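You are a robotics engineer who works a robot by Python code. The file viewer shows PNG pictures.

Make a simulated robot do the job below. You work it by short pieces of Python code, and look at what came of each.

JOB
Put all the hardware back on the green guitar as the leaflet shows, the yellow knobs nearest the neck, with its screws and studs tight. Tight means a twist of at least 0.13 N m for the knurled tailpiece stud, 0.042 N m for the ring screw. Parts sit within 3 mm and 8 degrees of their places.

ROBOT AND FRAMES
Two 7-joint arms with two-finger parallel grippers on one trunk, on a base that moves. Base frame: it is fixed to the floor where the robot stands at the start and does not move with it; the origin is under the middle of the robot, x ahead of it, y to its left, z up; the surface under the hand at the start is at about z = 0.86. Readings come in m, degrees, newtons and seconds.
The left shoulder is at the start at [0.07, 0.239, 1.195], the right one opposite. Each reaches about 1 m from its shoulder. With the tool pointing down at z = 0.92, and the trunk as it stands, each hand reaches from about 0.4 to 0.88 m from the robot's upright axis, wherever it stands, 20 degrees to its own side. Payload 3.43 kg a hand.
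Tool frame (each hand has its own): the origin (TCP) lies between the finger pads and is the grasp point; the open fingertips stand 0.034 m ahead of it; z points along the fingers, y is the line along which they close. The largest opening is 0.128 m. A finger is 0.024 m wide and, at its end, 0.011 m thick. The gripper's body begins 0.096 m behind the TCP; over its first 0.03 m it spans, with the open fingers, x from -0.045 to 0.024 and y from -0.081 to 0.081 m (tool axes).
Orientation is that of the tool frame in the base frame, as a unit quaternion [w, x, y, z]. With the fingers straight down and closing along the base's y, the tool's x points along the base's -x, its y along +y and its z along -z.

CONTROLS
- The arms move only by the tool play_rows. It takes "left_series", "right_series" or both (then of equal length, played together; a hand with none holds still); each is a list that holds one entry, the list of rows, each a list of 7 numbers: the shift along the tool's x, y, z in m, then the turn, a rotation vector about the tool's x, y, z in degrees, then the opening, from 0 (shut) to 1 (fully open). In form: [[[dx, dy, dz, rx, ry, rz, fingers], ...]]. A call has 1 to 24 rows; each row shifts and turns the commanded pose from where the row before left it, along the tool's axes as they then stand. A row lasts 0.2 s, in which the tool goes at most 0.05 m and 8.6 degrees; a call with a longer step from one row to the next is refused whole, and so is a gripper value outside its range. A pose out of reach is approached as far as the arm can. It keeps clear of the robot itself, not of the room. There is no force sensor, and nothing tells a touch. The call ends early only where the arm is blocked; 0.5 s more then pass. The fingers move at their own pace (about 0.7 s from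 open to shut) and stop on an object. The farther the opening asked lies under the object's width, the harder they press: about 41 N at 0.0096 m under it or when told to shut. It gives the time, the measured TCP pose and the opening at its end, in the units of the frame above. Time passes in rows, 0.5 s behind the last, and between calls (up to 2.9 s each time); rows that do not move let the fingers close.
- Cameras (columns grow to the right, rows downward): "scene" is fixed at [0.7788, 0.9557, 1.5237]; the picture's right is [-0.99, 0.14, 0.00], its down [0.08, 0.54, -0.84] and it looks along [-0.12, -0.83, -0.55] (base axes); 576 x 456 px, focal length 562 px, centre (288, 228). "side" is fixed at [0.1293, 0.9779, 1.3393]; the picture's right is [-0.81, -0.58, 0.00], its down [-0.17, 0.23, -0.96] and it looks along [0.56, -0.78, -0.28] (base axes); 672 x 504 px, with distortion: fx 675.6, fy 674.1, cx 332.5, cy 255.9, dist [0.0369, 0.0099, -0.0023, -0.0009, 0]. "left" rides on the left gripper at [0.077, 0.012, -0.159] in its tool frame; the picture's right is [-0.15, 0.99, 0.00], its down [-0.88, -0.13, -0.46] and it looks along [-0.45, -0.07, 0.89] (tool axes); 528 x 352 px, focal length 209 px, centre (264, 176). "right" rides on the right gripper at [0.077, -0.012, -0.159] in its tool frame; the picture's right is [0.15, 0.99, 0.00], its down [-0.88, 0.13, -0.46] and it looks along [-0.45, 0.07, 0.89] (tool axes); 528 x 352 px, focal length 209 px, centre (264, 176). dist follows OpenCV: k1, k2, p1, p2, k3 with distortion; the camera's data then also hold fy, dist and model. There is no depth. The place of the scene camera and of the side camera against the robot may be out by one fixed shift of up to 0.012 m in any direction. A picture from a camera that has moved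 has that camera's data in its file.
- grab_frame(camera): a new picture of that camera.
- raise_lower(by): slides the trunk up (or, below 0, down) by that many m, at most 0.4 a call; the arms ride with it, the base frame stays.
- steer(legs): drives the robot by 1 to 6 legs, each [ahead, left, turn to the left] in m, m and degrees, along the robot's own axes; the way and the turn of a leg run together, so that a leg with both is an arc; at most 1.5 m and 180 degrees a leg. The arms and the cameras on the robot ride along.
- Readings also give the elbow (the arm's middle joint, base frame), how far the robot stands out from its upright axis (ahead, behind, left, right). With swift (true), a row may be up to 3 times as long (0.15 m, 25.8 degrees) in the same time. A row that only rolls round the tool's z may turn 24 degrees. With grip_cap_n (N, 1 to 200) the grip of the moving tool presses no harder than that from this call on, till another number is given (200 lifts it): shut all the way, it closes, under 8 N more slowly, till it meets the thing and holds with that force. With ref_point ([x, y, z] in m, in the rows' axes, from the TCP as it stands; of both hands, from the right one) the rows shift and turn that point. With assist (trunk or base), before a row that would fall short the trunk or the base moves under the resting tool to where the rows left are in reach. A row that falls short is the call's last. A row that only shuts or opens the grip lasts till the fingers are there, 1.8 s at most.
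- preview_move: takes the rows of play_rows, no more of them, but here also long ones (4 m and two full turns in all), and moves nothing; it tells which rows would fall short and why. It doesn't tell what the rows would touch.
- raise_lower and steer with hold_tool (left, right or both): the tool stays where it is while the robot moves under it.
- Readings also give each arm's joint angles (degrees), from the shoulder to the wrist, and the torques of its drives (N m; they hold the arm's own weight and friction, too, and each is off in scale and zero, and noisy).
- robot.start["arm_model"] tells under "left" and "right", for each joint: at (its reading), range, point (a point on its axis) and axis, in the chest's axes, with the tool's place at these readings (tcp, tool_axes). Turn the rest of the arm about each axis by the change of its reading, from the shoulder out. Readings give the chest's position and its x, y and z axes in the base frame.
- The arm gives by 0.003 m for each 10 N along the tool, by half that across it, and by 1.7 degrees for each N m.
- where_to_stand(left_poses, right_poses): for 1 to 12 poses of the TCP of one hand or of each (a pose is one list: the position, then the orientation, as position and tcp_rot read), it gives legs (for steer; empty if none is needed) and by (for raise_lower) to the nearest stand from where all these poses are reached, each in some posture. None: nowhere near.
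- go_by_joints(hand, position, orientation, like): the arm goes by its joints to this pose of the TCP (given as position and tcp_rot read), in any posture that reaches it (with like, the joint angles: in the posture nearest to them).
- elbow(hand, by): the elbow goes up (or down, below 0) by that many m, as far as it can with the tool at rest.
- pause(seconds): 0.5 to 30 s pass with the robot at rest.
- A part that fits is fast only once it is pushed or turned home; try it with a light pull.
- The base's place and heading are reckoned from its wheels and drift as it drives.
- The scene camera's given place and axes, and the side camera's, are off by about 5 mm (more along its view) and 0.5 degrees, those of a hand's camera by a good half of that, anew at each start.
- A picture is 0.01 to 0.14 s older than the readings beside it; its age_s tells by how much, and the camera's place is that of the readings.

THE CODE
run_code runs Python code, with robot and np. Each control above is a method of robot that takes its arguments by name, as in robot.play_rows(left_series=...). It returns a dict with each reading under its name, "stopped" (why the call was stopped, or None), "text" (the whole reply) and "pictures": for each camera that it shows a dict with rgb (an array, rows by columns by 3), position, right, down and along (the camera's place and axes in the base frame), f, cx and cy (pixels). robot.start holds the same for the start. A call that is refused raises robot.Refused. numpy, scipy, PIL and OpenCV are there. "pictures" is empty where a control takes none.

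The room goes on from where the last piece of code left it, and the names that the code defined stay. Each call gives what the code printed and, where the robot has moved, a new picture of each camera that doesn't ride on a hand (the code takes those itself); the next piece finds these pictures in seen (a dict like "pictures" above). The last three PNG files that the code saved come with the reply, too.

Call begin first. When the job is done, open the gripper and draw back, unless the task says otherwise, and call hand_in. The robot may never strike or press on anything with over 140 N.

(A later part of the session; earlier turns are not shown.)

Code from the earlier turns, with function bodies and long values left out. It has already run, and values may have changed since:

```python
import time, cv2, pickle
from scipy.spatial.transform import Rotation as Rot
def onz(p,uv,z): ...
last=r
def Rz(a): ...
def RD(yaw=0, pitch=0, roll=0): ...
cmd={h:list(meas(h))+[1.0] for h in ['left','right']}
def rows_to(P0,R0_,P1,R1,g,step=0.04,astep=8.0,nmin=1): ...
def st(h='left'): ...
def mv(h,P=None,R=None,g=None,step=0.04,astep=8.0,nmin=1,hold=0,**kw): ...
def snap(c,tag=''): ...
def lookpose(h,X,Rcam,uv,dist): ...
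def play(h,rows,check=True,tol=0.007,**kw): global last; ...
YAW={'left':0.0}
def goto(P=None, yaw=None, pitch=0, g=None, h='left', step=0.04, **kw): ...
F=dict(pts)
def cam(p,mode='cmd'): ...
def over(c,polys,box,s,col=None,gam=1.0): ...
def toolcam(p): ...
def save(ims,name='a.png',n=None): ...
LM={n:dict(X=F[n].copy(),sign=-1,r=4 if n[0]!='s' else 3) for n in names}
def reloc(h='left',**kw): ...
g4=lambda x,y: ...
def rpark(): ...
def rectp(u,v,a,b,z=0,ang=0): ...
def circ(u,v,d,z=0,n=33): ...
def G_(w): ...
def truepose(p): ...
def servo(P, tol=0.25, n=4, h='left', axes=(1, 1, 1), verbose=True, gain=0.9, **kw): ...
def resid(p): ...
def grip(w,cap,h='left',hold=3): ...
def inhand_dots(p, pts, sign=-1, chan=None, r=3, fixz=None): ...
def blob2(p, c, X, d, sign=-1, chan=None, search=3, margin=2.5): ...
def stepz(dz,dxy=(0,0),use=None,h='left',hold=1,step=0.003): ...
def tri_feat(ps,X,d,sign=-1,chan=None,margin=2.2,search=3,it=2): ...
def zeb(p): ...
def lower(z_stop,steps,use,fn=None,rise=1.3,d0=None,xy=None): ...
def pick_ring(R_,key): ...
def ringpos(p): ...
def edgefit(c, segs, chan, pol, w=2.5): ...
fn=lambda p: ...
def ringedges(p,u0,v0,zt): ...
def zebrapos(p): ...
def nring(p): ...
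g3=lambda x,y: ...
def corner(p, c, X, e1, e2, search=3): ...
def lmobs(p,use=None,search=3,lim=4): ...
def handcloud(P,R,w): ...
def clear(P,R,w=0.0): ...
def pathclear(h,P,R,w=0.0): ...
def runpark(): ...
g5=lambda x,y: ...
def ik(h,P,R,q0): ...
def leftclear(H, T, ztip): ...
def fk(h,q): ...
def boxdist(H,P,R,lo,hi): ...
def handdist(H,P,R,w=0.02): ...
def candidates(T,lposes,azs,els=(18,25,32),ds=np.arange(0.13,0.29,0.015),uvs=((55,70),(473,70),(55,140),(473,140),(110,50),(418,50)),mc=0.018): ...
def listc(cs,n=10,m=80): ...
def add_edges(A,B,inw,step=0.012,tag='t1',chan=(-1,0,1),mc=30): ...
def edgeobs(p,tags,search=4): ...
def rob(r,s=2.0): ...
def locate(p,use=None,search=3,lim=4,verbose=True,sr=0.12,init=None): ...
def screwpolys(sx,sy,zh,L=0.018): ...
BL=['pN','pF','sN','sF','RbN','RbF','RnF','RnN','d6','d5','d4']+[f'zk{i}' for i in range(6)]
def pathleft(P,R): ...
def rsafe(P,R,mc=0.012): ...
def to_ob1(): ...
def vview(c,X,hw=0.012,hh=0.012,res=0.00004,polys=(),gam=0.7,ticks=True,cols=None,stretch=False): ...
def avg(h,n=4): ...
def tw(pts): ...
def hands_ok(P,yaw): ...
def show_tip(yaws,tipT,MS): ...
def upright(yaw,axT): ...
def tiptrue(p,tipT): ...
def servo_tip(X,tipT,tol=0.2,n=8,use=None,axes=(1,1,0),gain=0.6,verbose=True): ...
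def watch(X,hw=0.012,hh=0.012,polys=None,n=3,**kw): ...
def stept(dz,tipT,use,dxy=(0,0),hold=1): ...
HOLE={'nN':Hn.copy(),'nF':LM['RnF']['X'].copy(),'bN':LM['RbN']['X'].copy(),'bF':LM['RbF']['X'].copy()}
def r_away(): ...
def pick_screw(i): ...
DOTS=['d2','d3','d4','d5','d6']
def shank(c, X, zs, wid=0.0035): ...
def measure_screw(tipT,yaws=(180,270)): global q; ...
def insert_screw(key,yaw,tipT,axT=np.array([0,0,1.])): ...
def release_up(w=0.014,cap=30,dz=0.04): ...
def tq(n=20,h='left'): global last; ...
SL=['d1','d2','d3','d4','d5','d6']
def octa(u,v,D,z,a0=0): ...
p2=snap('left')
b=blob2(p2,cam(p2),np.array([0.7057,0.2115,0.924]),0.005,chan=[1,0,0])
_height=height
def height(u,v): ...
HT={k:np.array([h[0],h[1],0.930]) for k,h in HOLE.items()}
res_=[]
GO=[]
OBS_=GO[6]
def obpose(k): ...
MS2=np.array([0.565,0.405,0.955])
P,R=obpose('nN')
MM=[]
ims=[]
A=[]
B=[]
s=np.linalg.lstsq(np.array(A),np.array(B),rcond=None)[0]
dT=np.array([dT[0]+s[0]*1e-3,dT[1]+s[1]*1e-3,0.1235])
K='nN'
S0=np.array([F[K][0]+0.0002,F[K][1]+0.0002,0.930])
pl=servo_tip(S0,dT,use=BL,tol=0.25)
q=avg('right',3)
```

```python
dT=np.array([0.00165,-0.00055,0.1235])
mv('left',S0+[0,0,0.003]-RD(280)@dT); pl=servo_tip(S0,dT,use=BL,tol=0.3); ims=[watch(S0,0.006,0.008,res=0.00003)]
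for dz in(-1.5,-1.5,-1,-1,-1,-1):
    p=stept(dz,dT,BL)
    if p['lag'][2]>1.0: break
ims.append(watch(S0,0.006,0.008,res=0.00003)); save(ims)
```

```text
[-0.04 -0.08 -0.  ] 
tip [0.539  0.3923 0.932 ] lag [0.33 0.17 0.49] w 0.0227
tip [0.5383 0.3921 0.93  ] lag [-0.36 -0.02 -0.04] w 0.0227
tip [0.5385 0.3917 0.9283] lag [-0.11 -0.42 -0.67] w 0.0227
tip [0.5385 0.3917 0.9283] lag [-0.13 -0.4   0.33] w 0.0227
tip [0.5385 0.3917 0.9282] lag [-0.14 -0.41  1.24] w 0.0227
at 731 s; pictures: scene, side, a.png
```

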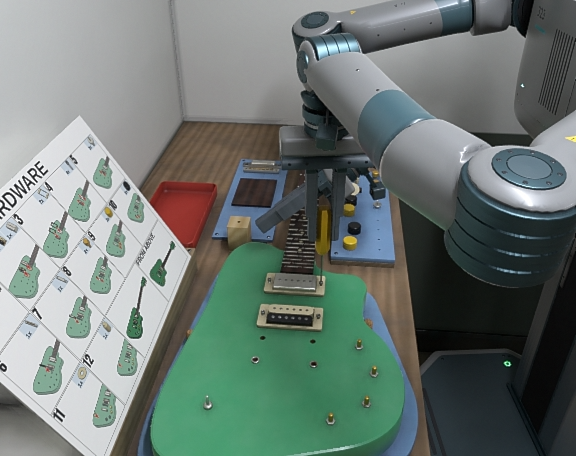

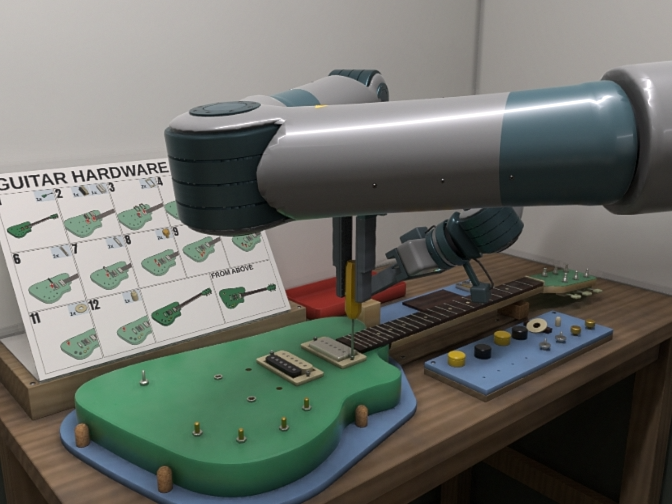

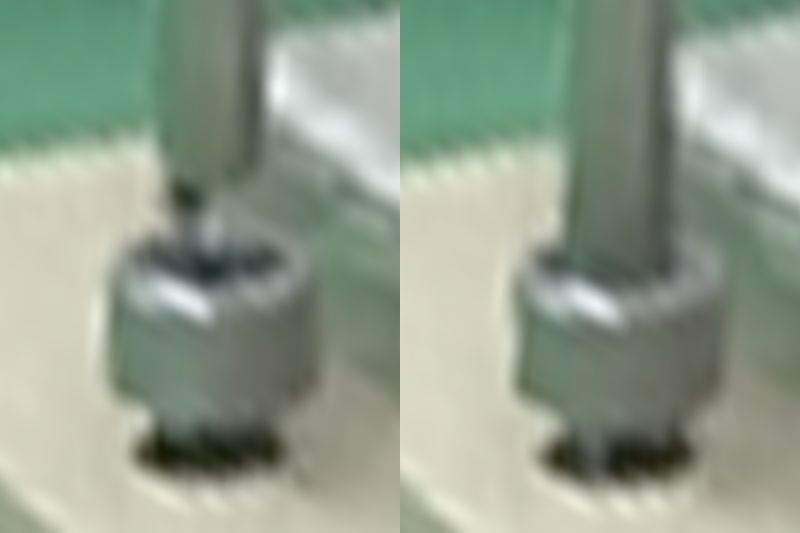

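```python
def turn(dy,T,dz=0,astep=8.0,hold=0,**kw):
    P,R,g=cmd['left']; X=P+R@T; n=int(np.ceil(abs(dy)/astep-1e-9)); rows=[]; Pa,Ra=P,R
    for i in range(1,n+1):
        Rb=Rz(dy*i/n)@R; Pb=X+[0,0,dz*1e-3*i/n]-Rb@T; rows+=rows_to(Pa,Ra,Pb,Rb,g,astep=8.5); Pa,Ra=Pb,Rb
    play('left',rows+[[0,0,0,0,0,0,g]]*hold,**kw); YAW['left']+=dy
T0=-0.027
def t7(n=6):
    v=[last['left_joint torques'][6]]+list(tq(n-1)[:,6]); return np.mean(v)-T0
BL=[n for n in BL if n in LM]+[f'ck{i}' for i in range(6)]
def state(T,use=None,n=6):
    p=snap('left'); 
    import io,contextlib
    with contextlib.redirect_stdout(io.StringIO()): locate(p,use=use or BL,verbose=False,init=state.d)
    if p['ok']: state.d=p['dev'].copy()
    t=tiptrue(p,T); tc=cmd['left'][0]+cmd['left'][1]@T; tor=t7(n)
    print('yaw',round(YAW['left']),'tip',t if p['ok'] else None,'lag',((t-tc)*1000).round(1) if p['ok'] else None,'rz',p['dev'][5].round(2),'tq',round(tor,3),'w',last['left_gripper_width'])
    p['lag']=(t-tc)*1000; p['tip']=t; p['tq']=tor; return p
state.d=p['dev'].copy()
ims=[]
for i in range(6):
    turn(-20,dT); p=state(dT)
    if i%2: ims.append(watch(S0,0.006,0.008,res=0.00003))
    if abs(p['tq'])>0.08: break
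save(ims or [watch(S0,0.006,0.008,res=0.00003)])
```

```text
yaw 260 tip [0.5384 0.3919 0.9284] lag [-0.2 -0.3  1.4] rz 0.31 tq -0.008 w 0.0227
yaw 240 tip [0.5384 0.3919 0.9284] lag [-0.2 -0.2  1.4] rz 0.39 tq -0.025 w 0.0227
yaw 220 tip [0.5384 0.3919 0.928 ] lag [-0.2 -0.3  1. ] rz 0.32 tq 0.015 w 0.0227
yaw 200 tip [0.5382 0.392  0.9279] lag [-0.4 -0.1  0.9] rz 0.24 tq -0.015 w 0.0227
yaw 180 tip [0.5384 0.392  0.928 ] lag [-0.2 -0.1  1. ] rz 0.29 tq -0.006 w 0.0227
yaw 160 tip [0.5384 0.3923 0.9275] lag [-0.2  0.1  0.5] rz 0.28 tq -0.011 w 0.0227
at 753 s; pictures: scene, side, a.png
```

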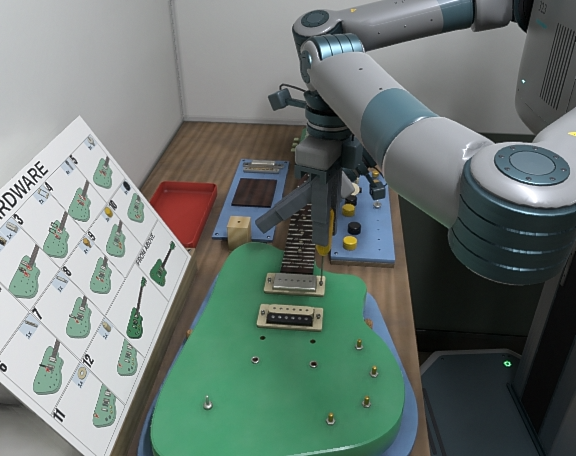

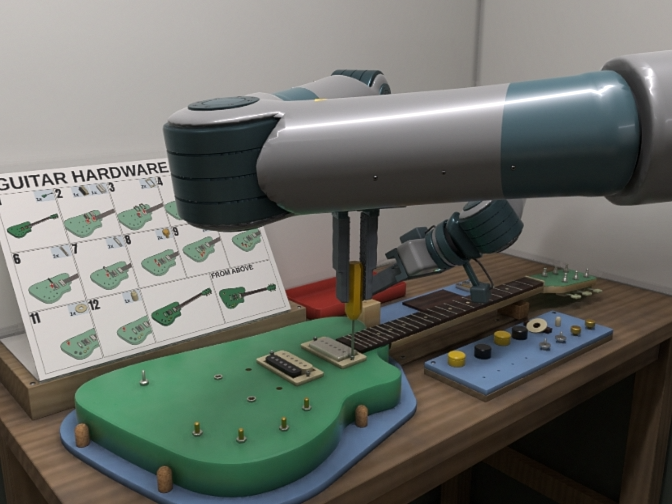

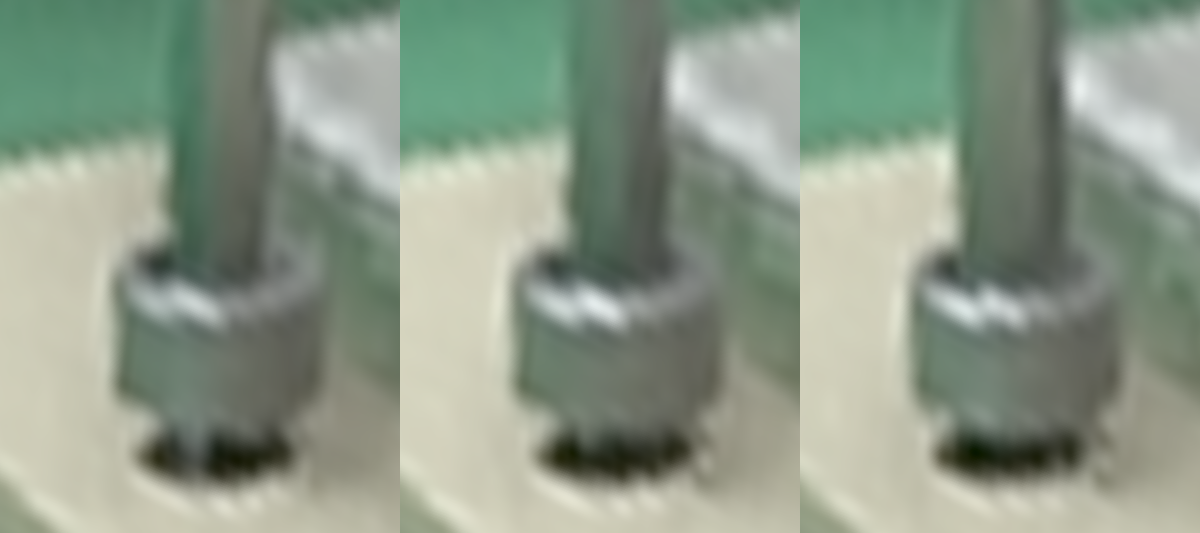

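```python
ims=[]
for i in range(6):
    turn(-30,dT,dz=-0.12); p=state(dT,n=5)
    if i%2: ims.append(watch(S0,0.006,0.008,res=0.00003))
    if abs(p['tq'])>0.07: break
save(ims or [watch(S0,0.006,0.008,res=0.00003)]); print(last['left_joint angles'])
```

```text
yaw 130 tip [0.5385 0.3921 0.9281] lag [-0.1 -0.   1.2] rz 0.08 tq -0.003 w 0.0227
yaw 100 tip [0.5385 0.3922 0.9282] lag [-0.1  0.   1.4] rz -0.15 tq -0.005 w 0.0227
yaw 70 tip [0.5387 0.3921 0.9278] lag [ 0.1 -0.1  1.2] rz -0.11 tq 0.015 w 0.0227
yaw 40 tip [0.5377 0.3899 0.9299] lag [-0.9 -2.3  3.4] rz 0.03 tq -0.033 w 0.0227
yaw 10 tip [0.5388 0.3921 0.9272] lag [ 0.2 -0.   0.8] rz 0.26 tq -0.065 w 0.0227
yaw -20 tip [0.5389 0.3918 0.9271] lag [ 0.3 -0.3  0.8] rz 0.19 tq -0.007 w 0.0227
[84.1, 45.9, -82.5, 119.3, -92.7, 94.5, -135.6]
at 773 s; pictures: scene, side, a.png
```

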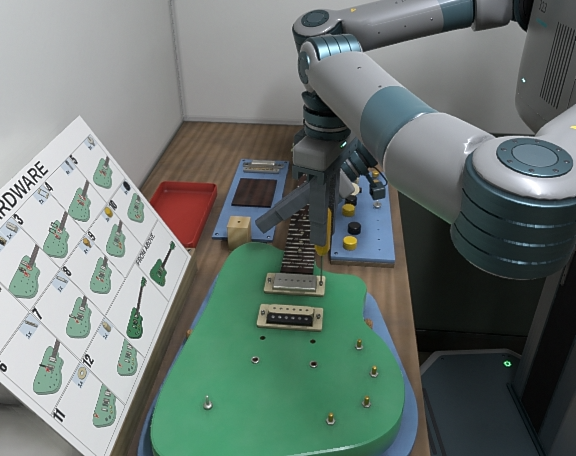

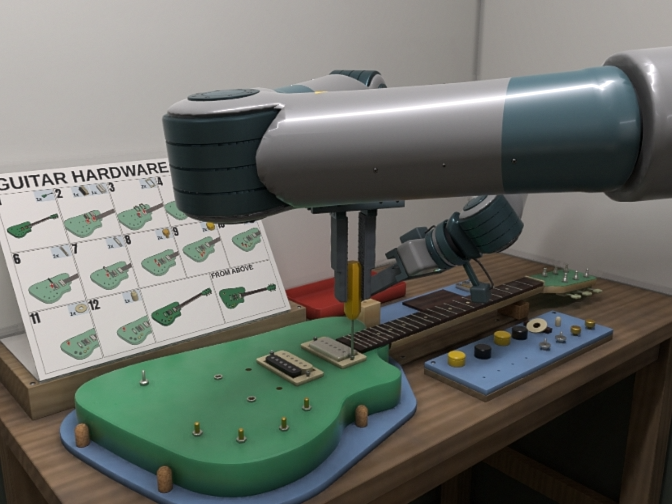

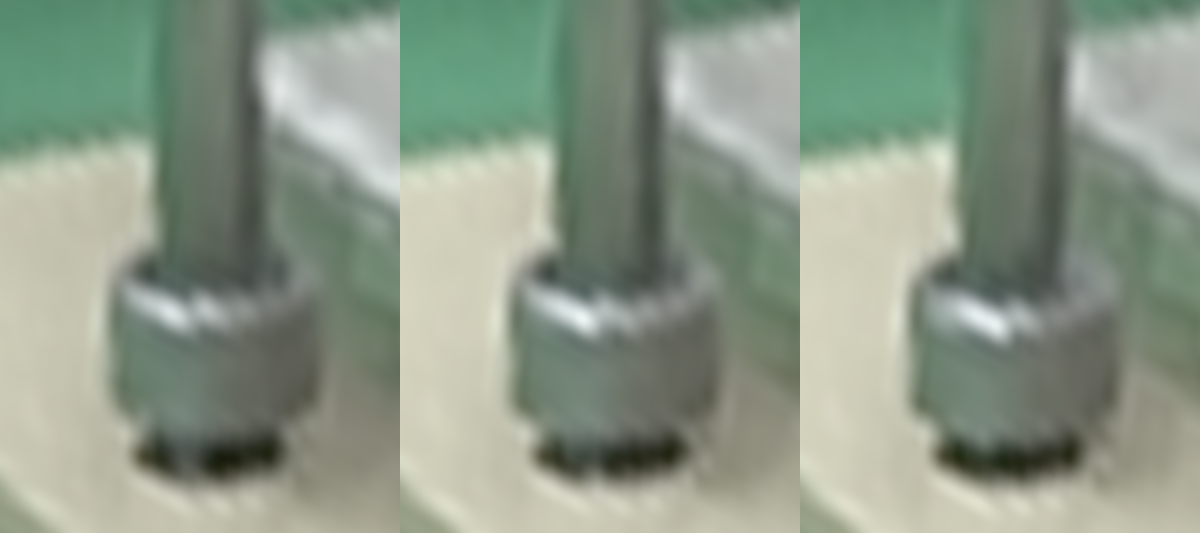

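```python
def reseat(S0,ztip,yaw,lift=True,use=None):
    use=use or BL
    if lift:
        mv('left',cmd['left'][0]+[0,0,0.007],step=0.0035)
        turn(yaw-YAW['left'],dT,astep=8.0)
    X=np.array([S0[0],S0[1],ztip+0.0045]); p=reloc(use=use,verbose=False)
    mv('left',X-cmd['left'][1]@dT,step=0.003,hold=1); pl=servo_tip(X,dT,use=use,tol=0.3,verbose=False)
    import io,contextlib
    for dz in(-1.5,-1.5,-1,-1,-1,-1,-1,-1,-1):
        with contextlib.redirect_stdout(io.StringIO()): p=stept(dz,dT,use)
        if p['lag'][2]>0.9: break
    state.d=p['dev'].copy(); print('seated',p['tip'],p['lag'].round(1)); return p
p=reseat(S0,0.9276,280)
ims=[]
for i in range(6):
    turn(-50,dT,dz=-0.1); p=state(dT,n=5)
    if i in(0,5): ims.append(watch(S0,0.006,0.008,res=0.00003))
    if p['tq']<-0.08: break
p=reseat(S0,0.9270,280); ims.append(watch(S0,0.006,0.008,res=0.00003))
save(ims)
```

```text
seated [0.5387 0.3921 0.93  ] [ 0.1 -0.4  0.9]
yaw 230 tip [0.5383 0.3915 0.9296] lag [-0.3 -0.9  0.6] rz -0.12 tq 0.005 w 0.0227
yaw 180 tip [0.5387 0.3916 0.9291] lag [ 0.1 -0.9  0.2] rz -0.06 tq -0.015 w 0.0227
yaw 130 tip [0.5382 0.3912 0.9299] lag [-0.3 -1.2  1.1] rz -0.2 tq -0.007 w 0.0227
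yaw 80 tip [0.5391 0.3928 0.926 ] lag [ 0.6  0.4 -2.7] rz -0.01 tq -0.039 w 0.0227
yaw 30 tip [0.5381 0.3926 0.9292] lag [-0.4  0.2  0.6] rz -0.19 tq 0.015 w 0.0227
yaw -20 tip [0.5382 0.3924 0.9298] lag [-0.4 -0.1  1.3] rz 0.03 tq -0.009 w 0.0227

seated [0.5388 0.3923 0.9294] [0.1 0.2 0.9]
at 820 s; pictures: scene, side, a.png
```

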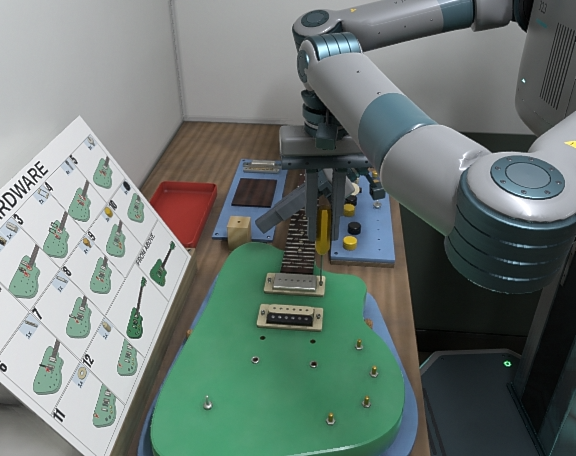

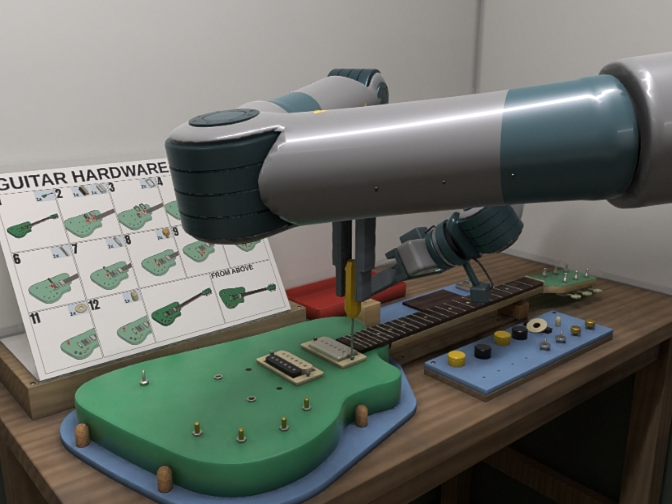

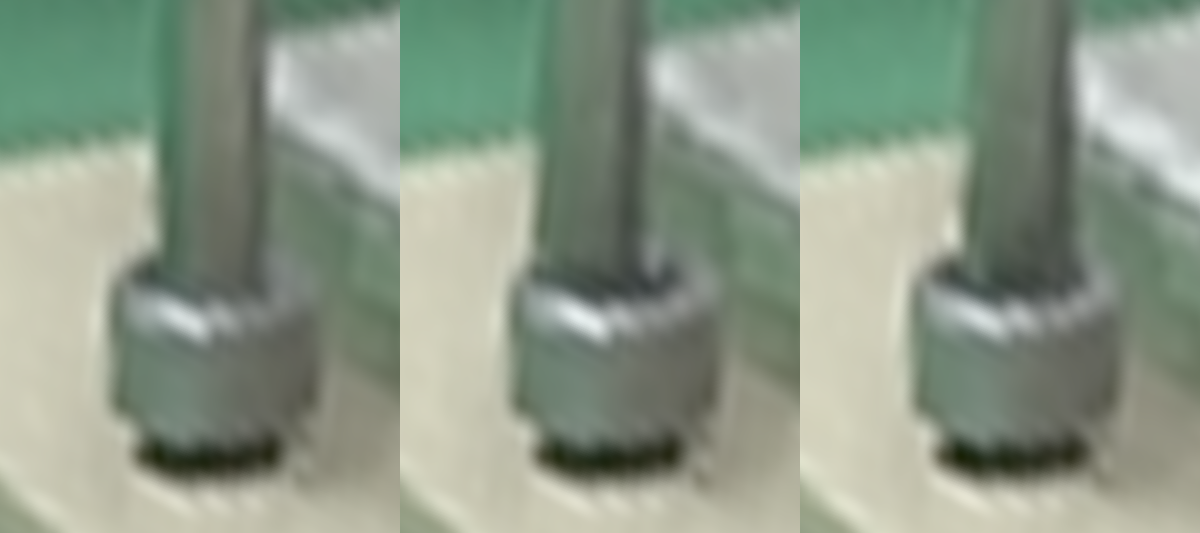

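```python
import io,contextlib
def quiet(f,*a,**k):
    with contextlib.redirect_stdout(io.StringIO()): return f(*a,**k)
def press_in(zexp,use=None):
    # go down until the key is at the socket floor; if it is held up, turn a little so the hexagon finds its seat
    use=use or BL; turned=0
    for k in range(25):
        p=quiet(stept,-0.8,dT,use) if k==0 or p['lag'][2]<2.0 else None
        if p is None:
            if turned>=70: print('not seated'); return pl
            turn(-10,dT,hold=1); turned+=10; p=snap('left'); locate(p,use=use,verbose=False); p['tip']=tiptrue(p,dT); p['lag']=(p['tip']-cmd['left'][0]-cmd['left'][1]@dT)*1000
        pl=p
        if p['tip'][2]<zexp+0.0006 and p['lag'][2]>1.2: break
    state.d=p['dev'].copy(); print('seated',p['tip'],p['lag'].round(1),'turned',turned); return p
def reseat(S0,zexp,yaw,lift=True,use=None):
    use=use or BL
    if lift:
        mv('left',cmd['left'][0]+[0,0,0.007],step=0.0035); turn(yaw-YAW['left'],dT,astep=8.0)
    X=np.array([S0[0],S0[1],zexp+0.004]); p=reloc(use=use,verbose=False)
    mv('left',X-cmd['left'][1]@dT,step=0.003,hold=1); quiet(servo_tip,X,dT,use=use,tol=0.3,verbose=False)
    quiet(stept,-2.5,dT,use)
    return press_in(zexp,use)
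p=press_in(0.9276)
ims=[]
for i in range(6):
    turn(-50,dT,dz=-0.1); p=state(dT,n=5)
    if i in(0,5): ims.append(watch(S0,0.006,0.008,res=0.00003))
    if p['tq']<-0.08: break
p=reseat(S0,0.9270,280); ims.append(watch(S0,0.006,0.008,res=0.00003))
save(ims)
```

```text
seated [0.5384 0.3919 0.9277] [-0.2 -0.3  1.6] turned 0
yaw 230 tip [0.5385 0.392  0.9278] lag [-0.2 -0.2  1.8] rz -0.17 tq -0.025 w 0.0227
yaw 180 tip [0.5385 0.392  0.9271] lag [-0.1 -0.1  1.2] rz -0.23 tq -0.031 w 0.0227
yaw 130 tip [0.5386 0.392  0.9276] lag [-0.  -0.1  1.8] rz -0.2 tq 0.037 w 0.0227
yaw 80 tip [0.5395 0.3928 0.9245] lag [ 0.8  0.6 -1.2] rz -0.2 tq -0.043 w 0.0227
yaw 30 tip [0.5385 0.3915 0.9279] lag [-0.1 -0.6  2.3] rz -0.16 tq -0.001 w 0.0227
yaw -20 tip [0.5387 0.3917 0.927 ] lag [ 0.  -0.4  1.5] rz -0.24 tq 0.053 w 0.0227
seated [0.5384 0.3918 0.9273] [-0.7 -0.6  2. ] turned 0
at 861 s; pictures: scene, side, a.png
```

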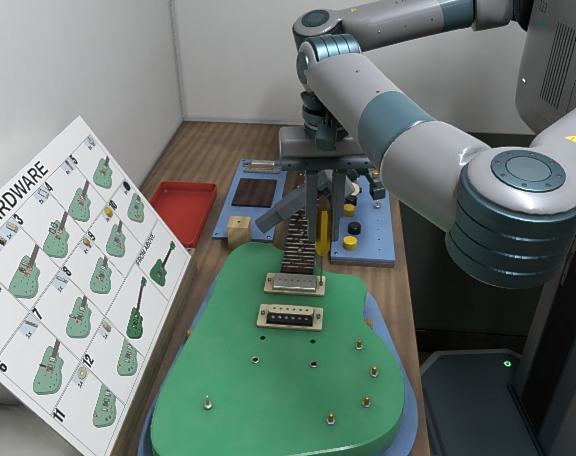

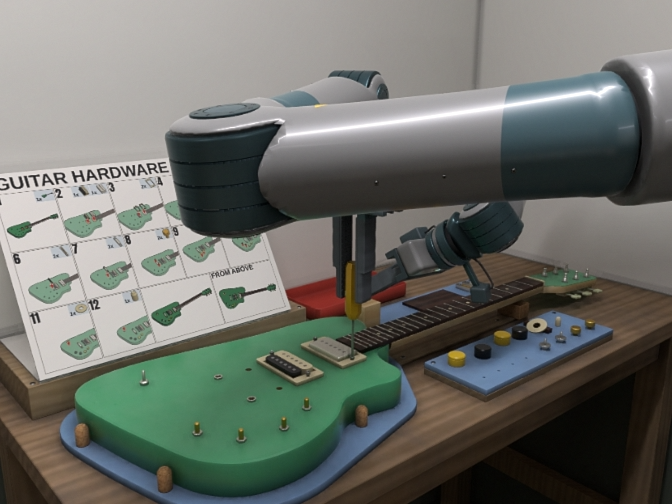

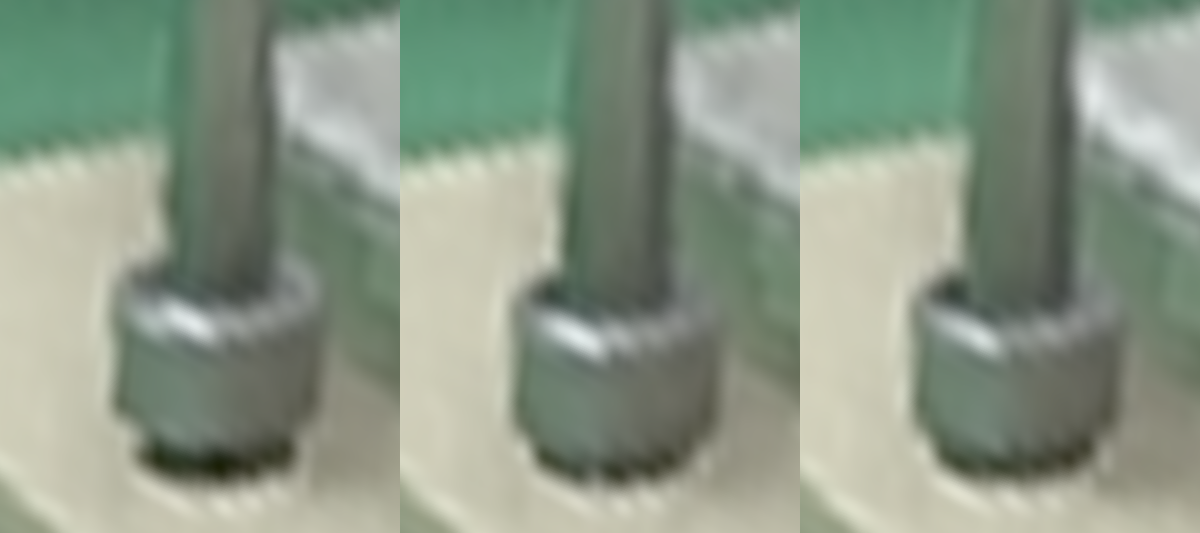

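```python
def creep(step=25,ymin=-20,thr=0.045,n=6,pitch=0.6,T=None):
    T=dT if T is None else T; log=[]
    while YAW['left']-step>=ymin-1e-6:
        turn(-step,T,dz=-pitch*step/360); t=t7(n)
        if t<-0.03: t=(t*n+t7(14)*14)/(n+14)
        log.append((round(YAW['left']),round(float(t),3)))
        if t<-thr: print(log); return True
    print(log); return False
hit=creep(); ims=[watch(S0,0.006,0.008,res=0.00003)]
if not hit:
    p=reseat(S0,0.9268,280); hit=creep(); ims.append(watch(S0,0.006,0.008,res=0.00003))
print(hit); p=state(dT,n=20); save(ims)
```

```text
[(255, 0.017), (230, 0.007), (205, -0.018), (180, -0.017), (155, 0.012), (130, -0.003), (105, 0.004), (80, -0.018), (55, 0.007), (30, -0.011), (5, -0.001), (-20, -0.018)]
seated [0.5385 0.3918 0.9266] [ 0.2 -0.8  1.5] turned 0
[(255, -0.011), (230, -0.003), (205, -0.008), (180, -0.006), (155, -0.001), (130, 0.019), (105, -0.021), (80, -0.023), (55, -0.03), (30, 0.007), (5, 0.019), (-20, -0.025)]
False
yaw -20 tip [0.539  0.3918 0.9251] lag [ 0.7 -0.8  0.5] rz -0.28 tq -0.011 w 0.0227
at 999 s; pictures: scene, side, a.png
```

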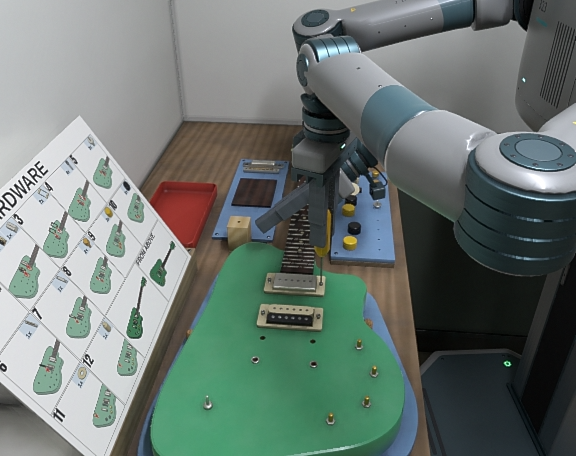

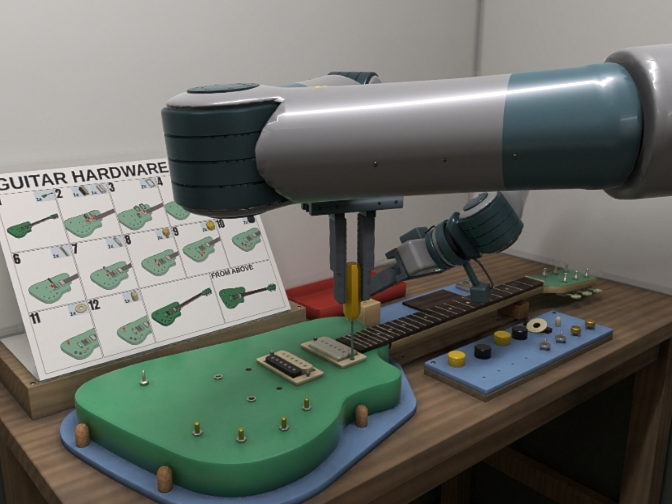

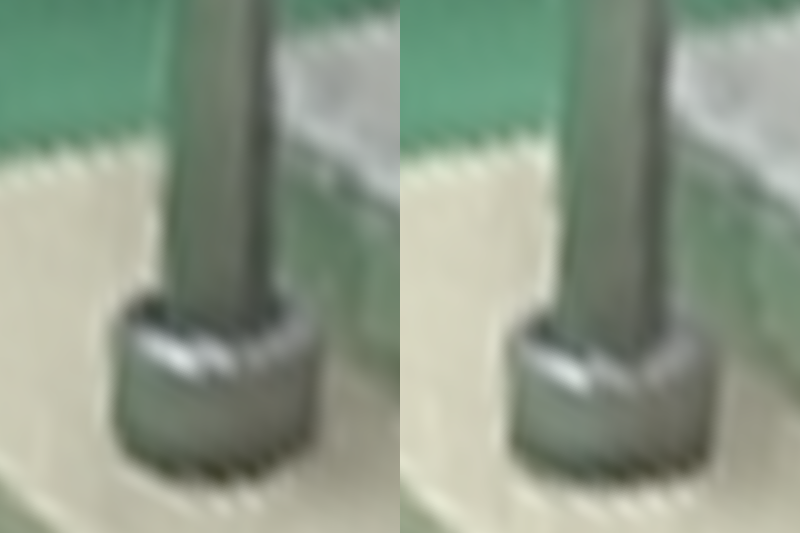

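```python
p=reseat(S0,0.9261,280); ims=[watch(S0,0.006,0.008,res=0.00003)]
hit=creep(step=15,ymin=130,n=8,pitch=0.7); ims.append(watch(S0,0.006,0.008,res=0.00003))
print(hit); p=state(dT,n=20); save(ims)
```

```text
seated [0.5384 0.3918 0.9266] [-0.7 -1.   1.4] turned 0
[(265, 0.011), (250, 0.006), (235, -0.011), (220, 0.008), (205, -0.012), (190, -0.025), (175, 0.017), (160, 0.009), (145, 0.023), (130, -0.022)]
False
yaw 130 tip [0.5388 0.3919 0.9257] lag [-0.3 -0.8  0.8] rz -0.43 tq 0.011 w 0.0227
at 1068 s; pictures: scene, side, a.png
```

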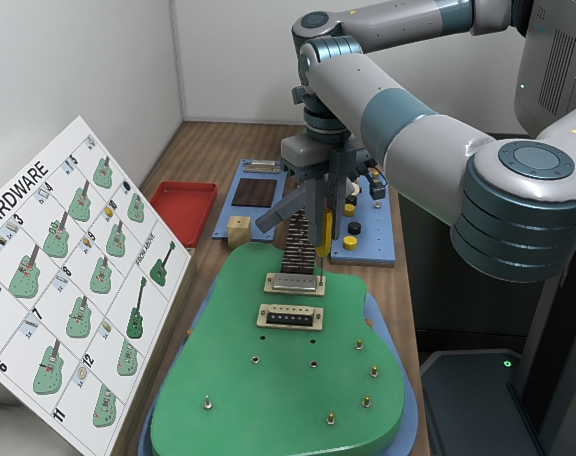

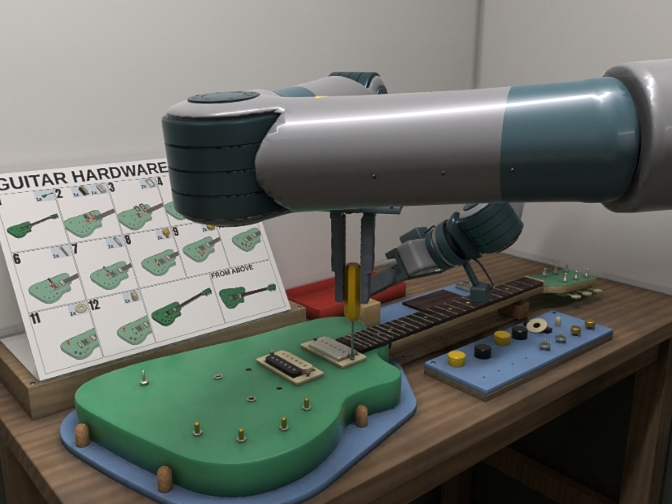

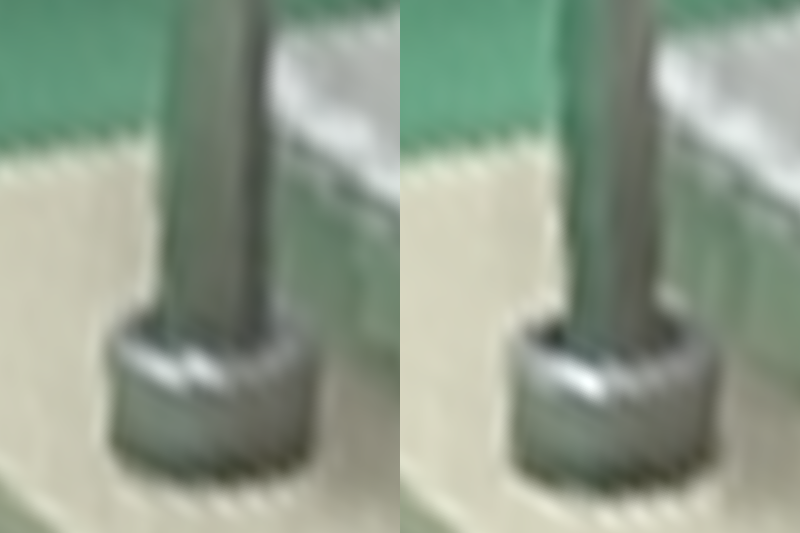

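```python
def headrow(S0):
    im=watch(S0,0.006,0.008,res=0.00003,n=4,gam=1.0).astype(float).mean(2)
    # row of the bright front rim and of the head's lower edge (front strip)
    pr=im[300:533,170:260].mean(1); d=np.gradient(cv2.GaussianBlur(pr[None],(0,0),3)[0]); rows=np.arange(300,533)
    m=np.clip(d-0.5*d[150:].max(),0,None)*(rows>450); low=(m*rows).sum()/m.sum()
    k=np.clip(-d-0.5*(-d[:150]).max(),0,None)*(rows<450); rim=(k*rows).sum()/k.sum()
    return round(rim,1),round(low,1)
print(headrow(S0))
for i in range(10):
    turn(-15,dT,dz=-0.03); t=t7(10)
    if t<-0.03: t=(t*10+t7(15)*15)/25
    print(round(YAW['left']),round(t,3),headrow(S0))
    if t<-0.045: break
save([watch(S0,0.006,0.008,res=0.00003)])
```

```text
(np.float64(393.7), np.float64(498.6))
115 -0.0 (np.float64(393.9), np.float64(498.7))
100 -0.016 (np.float64(395.2), np.float64(498.6))
85 -0.016 (np.float64(395.2), np.float64(498.7))
70 -0.014 (np.float64(395.6), np.float64(498.6))
55 0.009 (np.float64(397.0), np.float64(498.6))
40 -0.017 (np.float64(397.5), np.float64(498.6))
25 -0.031 (np.float64(397.5), np.float64(498.9))
10 -0.008 (np.float64(397.4), np.float64(499.6))
-5 -0.002 (np.float64(397.2), np.float64(499.0))
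-20 -0.026 (np.float64(397.5), np.float64(498.7))
at 1139 s; pictures: scene, side, a.png
```

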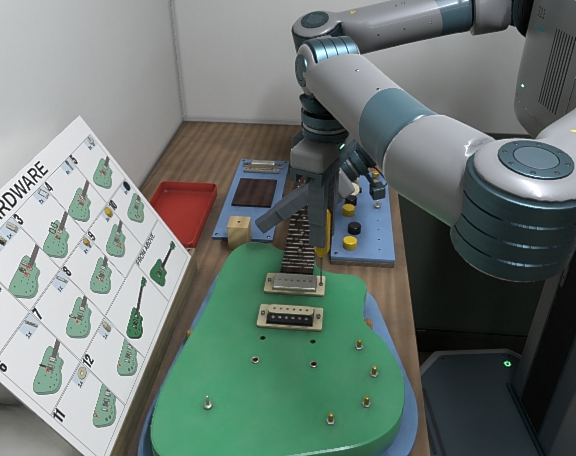

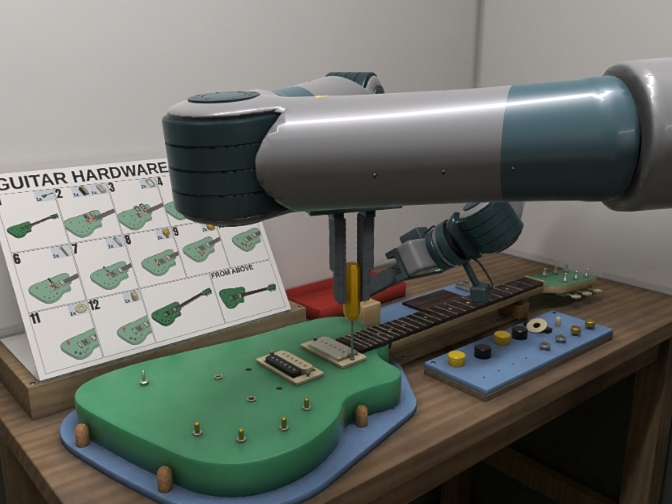

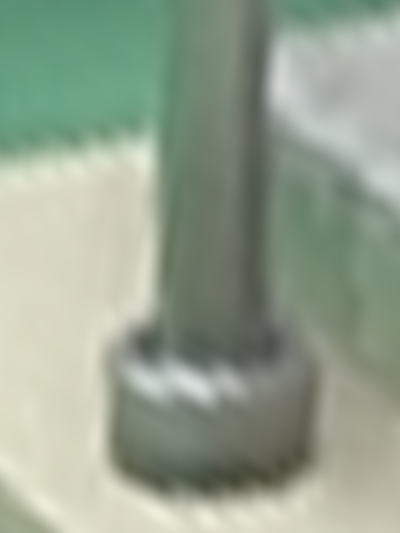

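```python
st()
p=reseat(S0,0.9258,280); 
def fine(step,nsteps,n=12,thr=0.045,T=None,hr=True):
    T=dT if T is None else T
    for i in range(nsteps):
        turn(-step,T,dz=-0.6*step/360); f=last['left_joint torques'][6]-T0; v=tq(n)[:,6]-T0; t=v.mean()
        if t<-0.03: v=np.r_[v,tq(14)[:,6]-T0]; t=v.mean()
        print(round(YAW['left']),'first',round(f,2),'rest',round(t,3),'w',last['left_gripper_width'],[float(x) for x in headrow(S0)] if hr else '')
        if t<-thr: return True
    return False
hit=fine(10,12)
p=state(dT,n=2); save([watch(S0,0.006,0.008,res=0.00003),over(toolcam(p),[],(220,110,310,210),5)])
```

```text
left P [0.5401 0.3928 1.0491] err mm [-0.7  0.1  1. ] deg [-0.57  0.03 -0.87] w 0.0227 J [85.6, 46.1, -83.2, 118.7, -90.9, 94.2, -136.9] T [23.95, 2.01, 10.5, -0.81, -0.26, 0.8, -0.05]
seated [0.5384 0.3919 0.9254] [-0.2 -0.2  1.3] turned 0
270 first -0.03 rest -0.021 w 0.0227 [400.0, 502.0]
260 first -0.06 rest -0.004 w 0.0227 [399.2, 501.2]
250 first 0.08 rest -0.03 w 0.0227 [399.9, 502.3]
240 first 0.03 rest 0.009 w 0.0227 [400.0, 501.7]
230 first -0.08 rest 0.004 w 0.0227 [400.6, 502.4]
220 first -0.02 rest 0.015 w 0.0227 [399.9, 502.5]
210 first -0.04 rest 0.013 w 0.0227 [401.1, 502.1]
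200 first -0.07 rest 0.002 w 0.0227 [400.4, 502.2]
190 first -0.06 rest -0.006 w 0.0227 [401.5, 502.1]
180 first 0.06 rest -0.03 w 0.0227 [400.8, 502.1]
170 first -0.06 rest -0.017 w 0.0227 [400.7, 502.3]
160 first -0.0 rest -0.002 w 0.0227 [400.7, 502.4]
yaw 160 tip [0.5391 0.3921 0.9249] lag [ 0.5 -0.   1. ] rz -0.72 tq -0.033 w 0.0227
at 1239 s; pictures: scene, side, a.png
```

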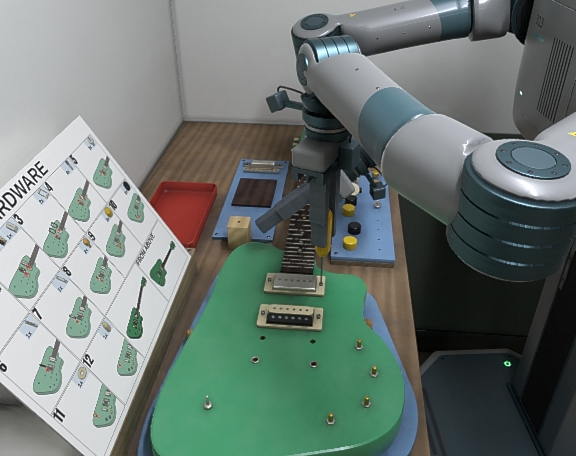

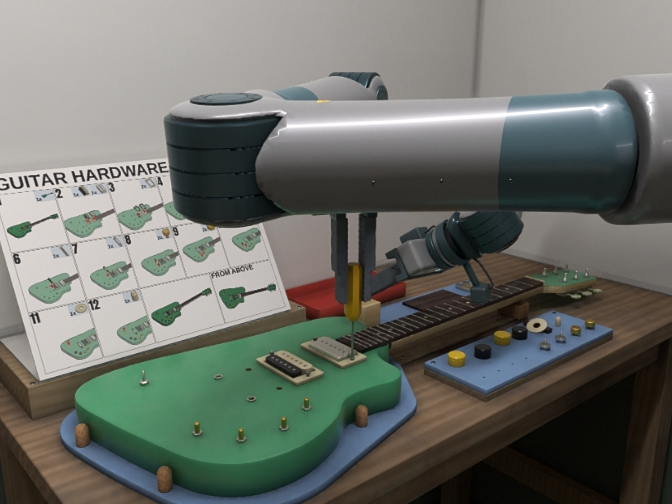

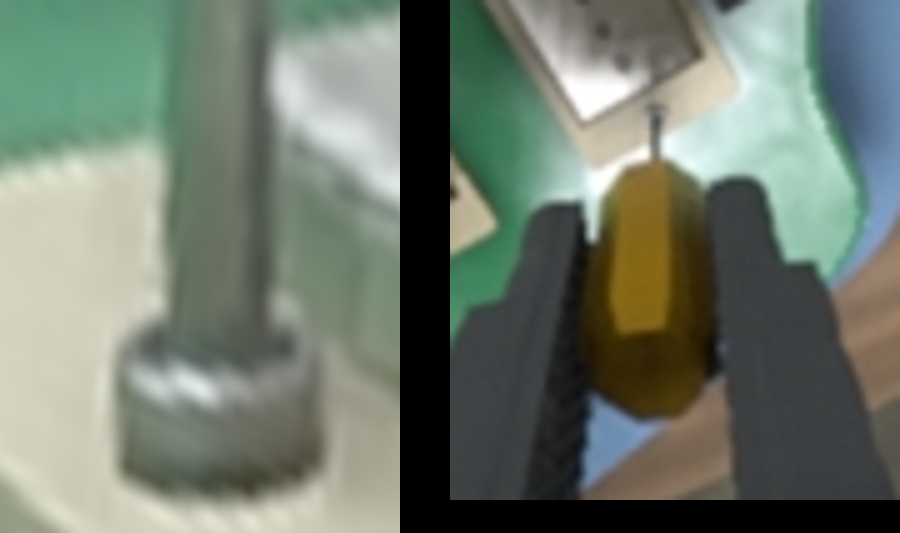

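```python
for dy,ast in[(3,0.2),(3,0.2),(1,0.05),(1,0.05),(0.3,0.02),(0.3,0.3),(0.3,0.3)]:
    turn(-dy,dT,astep=ast); f=last['left_joint torques'][6]-T0; v=tq(15)[:,6]-T0
    print(dy,ast,round(YAW['left'],1),'first',round(f,2),'next',v[:3].round(2),'rest',v.mean().round(3),last['left_joint angles'][6])
```

```text
3 0.2 157 first 0.01 next [-0.01 -0.    0.01] rest 0.005 40.9
3 0.2 154 first -0.1 next [-0.08  0.02  0.08] rest -0.006 37.8
1 0.05 153 first -0.01 next [ 0.03 -0.01 -0.04] rest 0.002 36.9
1 0.05 152 first -0.01 next [ 0.01 -0.07  0.07] rest -0.01 36.1
0.3 0.02 151.7 first -0.08 next [ 0.03 -0.05  0.06] rest 0.022 36.1
0.3 0.3 151.4 first -0.08 next [-0.05 -0.05 -0.07] rest -0.007 35.4
0.3 0.3 151.1 first 0.01 next [ 0.03  0.11 -0.02] rest -0.002 34.9
at 1313 s; pictures: scene, side
```

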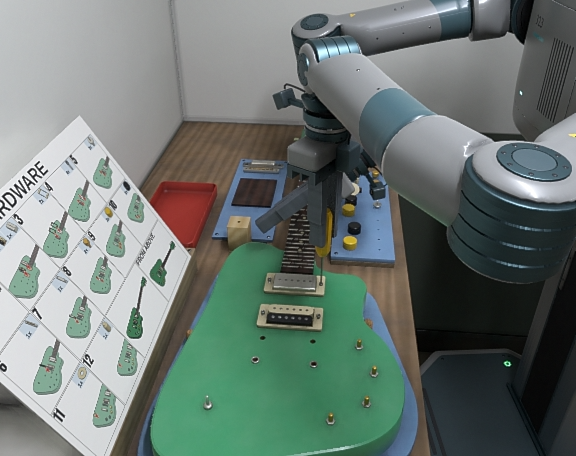

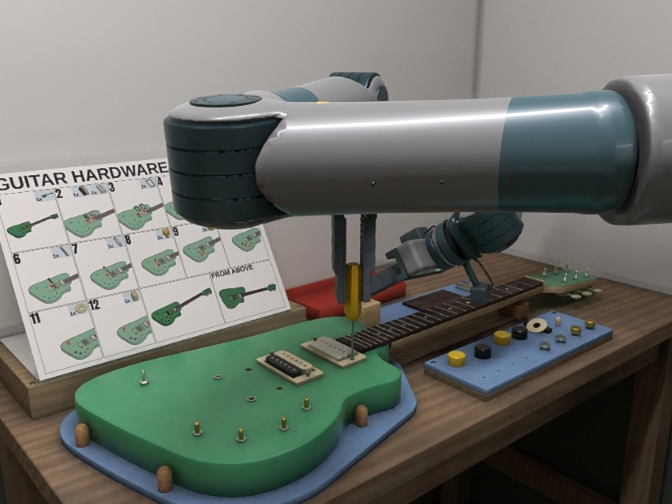

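```python
def firsts(n,dy=1.0):
    v=[]
    for i in range(n):
        turn(-dy,dT,check=False); v.append(last['left_joint torques'][6]-T0)
    v=np.array(v); print('yaw',round(YAW['left']),'mean',v.mean().round(3),'+-',(v.std()/np.sqrt(n)).round(3),'by10',v.reshape(-1,10).mean(1).round(3)); return v
a=firsts(40); p=state(dT,n=2)
quiet(stept,-3.0,dT,BL); p=state(dT,n=10)
b=firsts(40); p=state(dT,n=20); im=watch(S0,0.006,0.008,res=0.00003)
mv('left',cmd['left'][0]+[0,0,0.011],step=0.003); c_=firsts(40)
save([im,watch(S0,0.006,0.008,res=0.00003)])
```

```text
yaw 111 mean -0.033 +- 0.008 by10 [-0.035 -0.056 -0.023 -0.019]
yaw 111 tip [0.5392 0.3909 0.9251] lag [ 0.6 -1.2  1.2] rz -0.68 tq 0.007 w 0.0227
yaw 111 tip [0.5392 0.3909 0.9251] lag [ 0.6 -1.2  4.2] rz -0.7 tq -0.007 w 0.0227
yaw 71 mean -0.051 +- 0.008 by10 [-0.048 -0.055 -0.055 -0.047]
yaw 71 tip [0.5388 0.3907 0.9247] lag [ 0.2 -1.5  3.8] rz -0.59 tq 0.003 w 0.0227
yaw 31 mean -0.032 +- 0.007 by10 [-0.028 -0.044 -0.028 -0.027]
at 1398 s; pictures: scene, side, a.png
```

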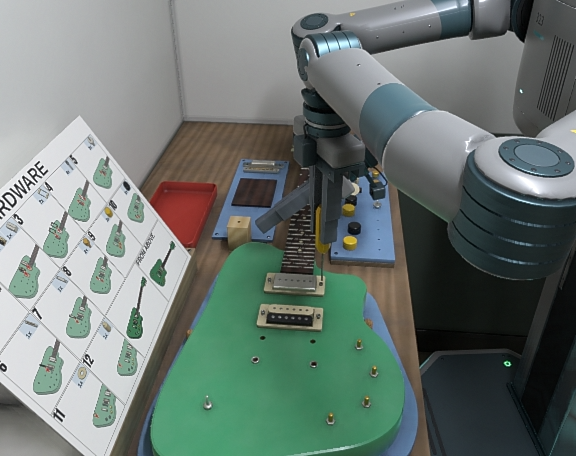

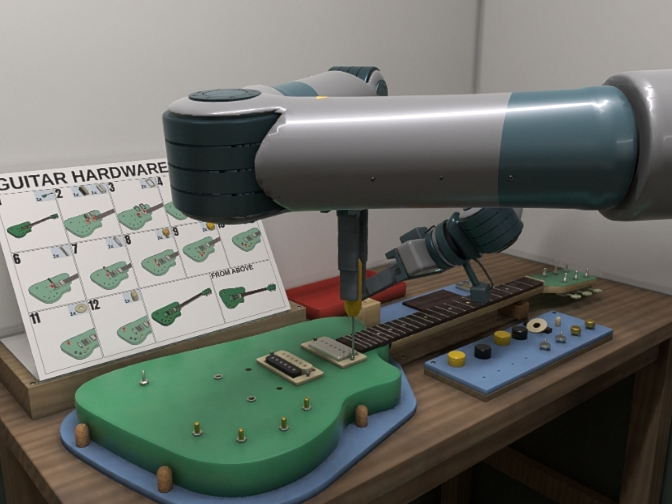

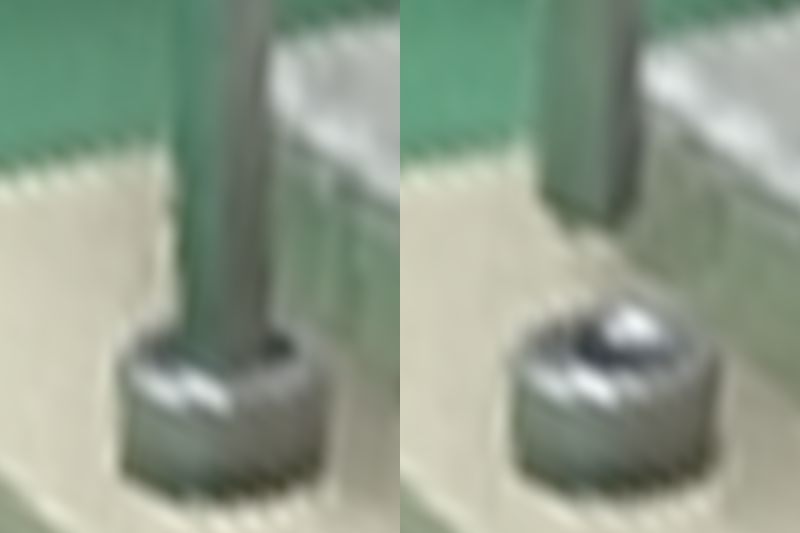

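```python
def look_socket():
    c0=[np.copy(x) for x in cmd['left']]; y0=YAW['left']
    mv('left',np.array([S0[0]+0.02,S0[1]+0.03,0.95])-RD(180)@dT,RD(180) if abs(y0-180)<170 else RD(y0)); YAW['left']=180
    mv('left',hold=1); return watch(S0+[0,0,-0.002],0.005,0.005,res=0.000025,n=8,gam=0.8)
def goto_screw(S0,zexp,yaw):
    goto(np.array([S0[0],S0[1],0.94])-RD(yaw)@dT,yaw); return reseat(S0,zexp,yaw,lift=False)
mv('left',cmd['left'][0]+[0,0,0.01]); goto(yaw=120)
ims=[look_socket()]
for k in range(3):
    p=goto_screw(S0,0.9251,210-20*k); turn(-20,dT); mv('left',cmd['left'][0]+[0,0,0.012],step=0.003); ims.append(look_socket())
save(ims)
```

```text
seated [0.5398 0.3918 0.9256] [ 1.7 -0.8  2.2] turned 50
seated [0.5398 0.3921 0.9243] [ 1.  -0.1  1.7] turned 20
seated [0.5398 0.3918 0.9248] [ 1.1 -0.3  1.4] turned 10
at 1448 s; pictures: scene, side, a.png
```

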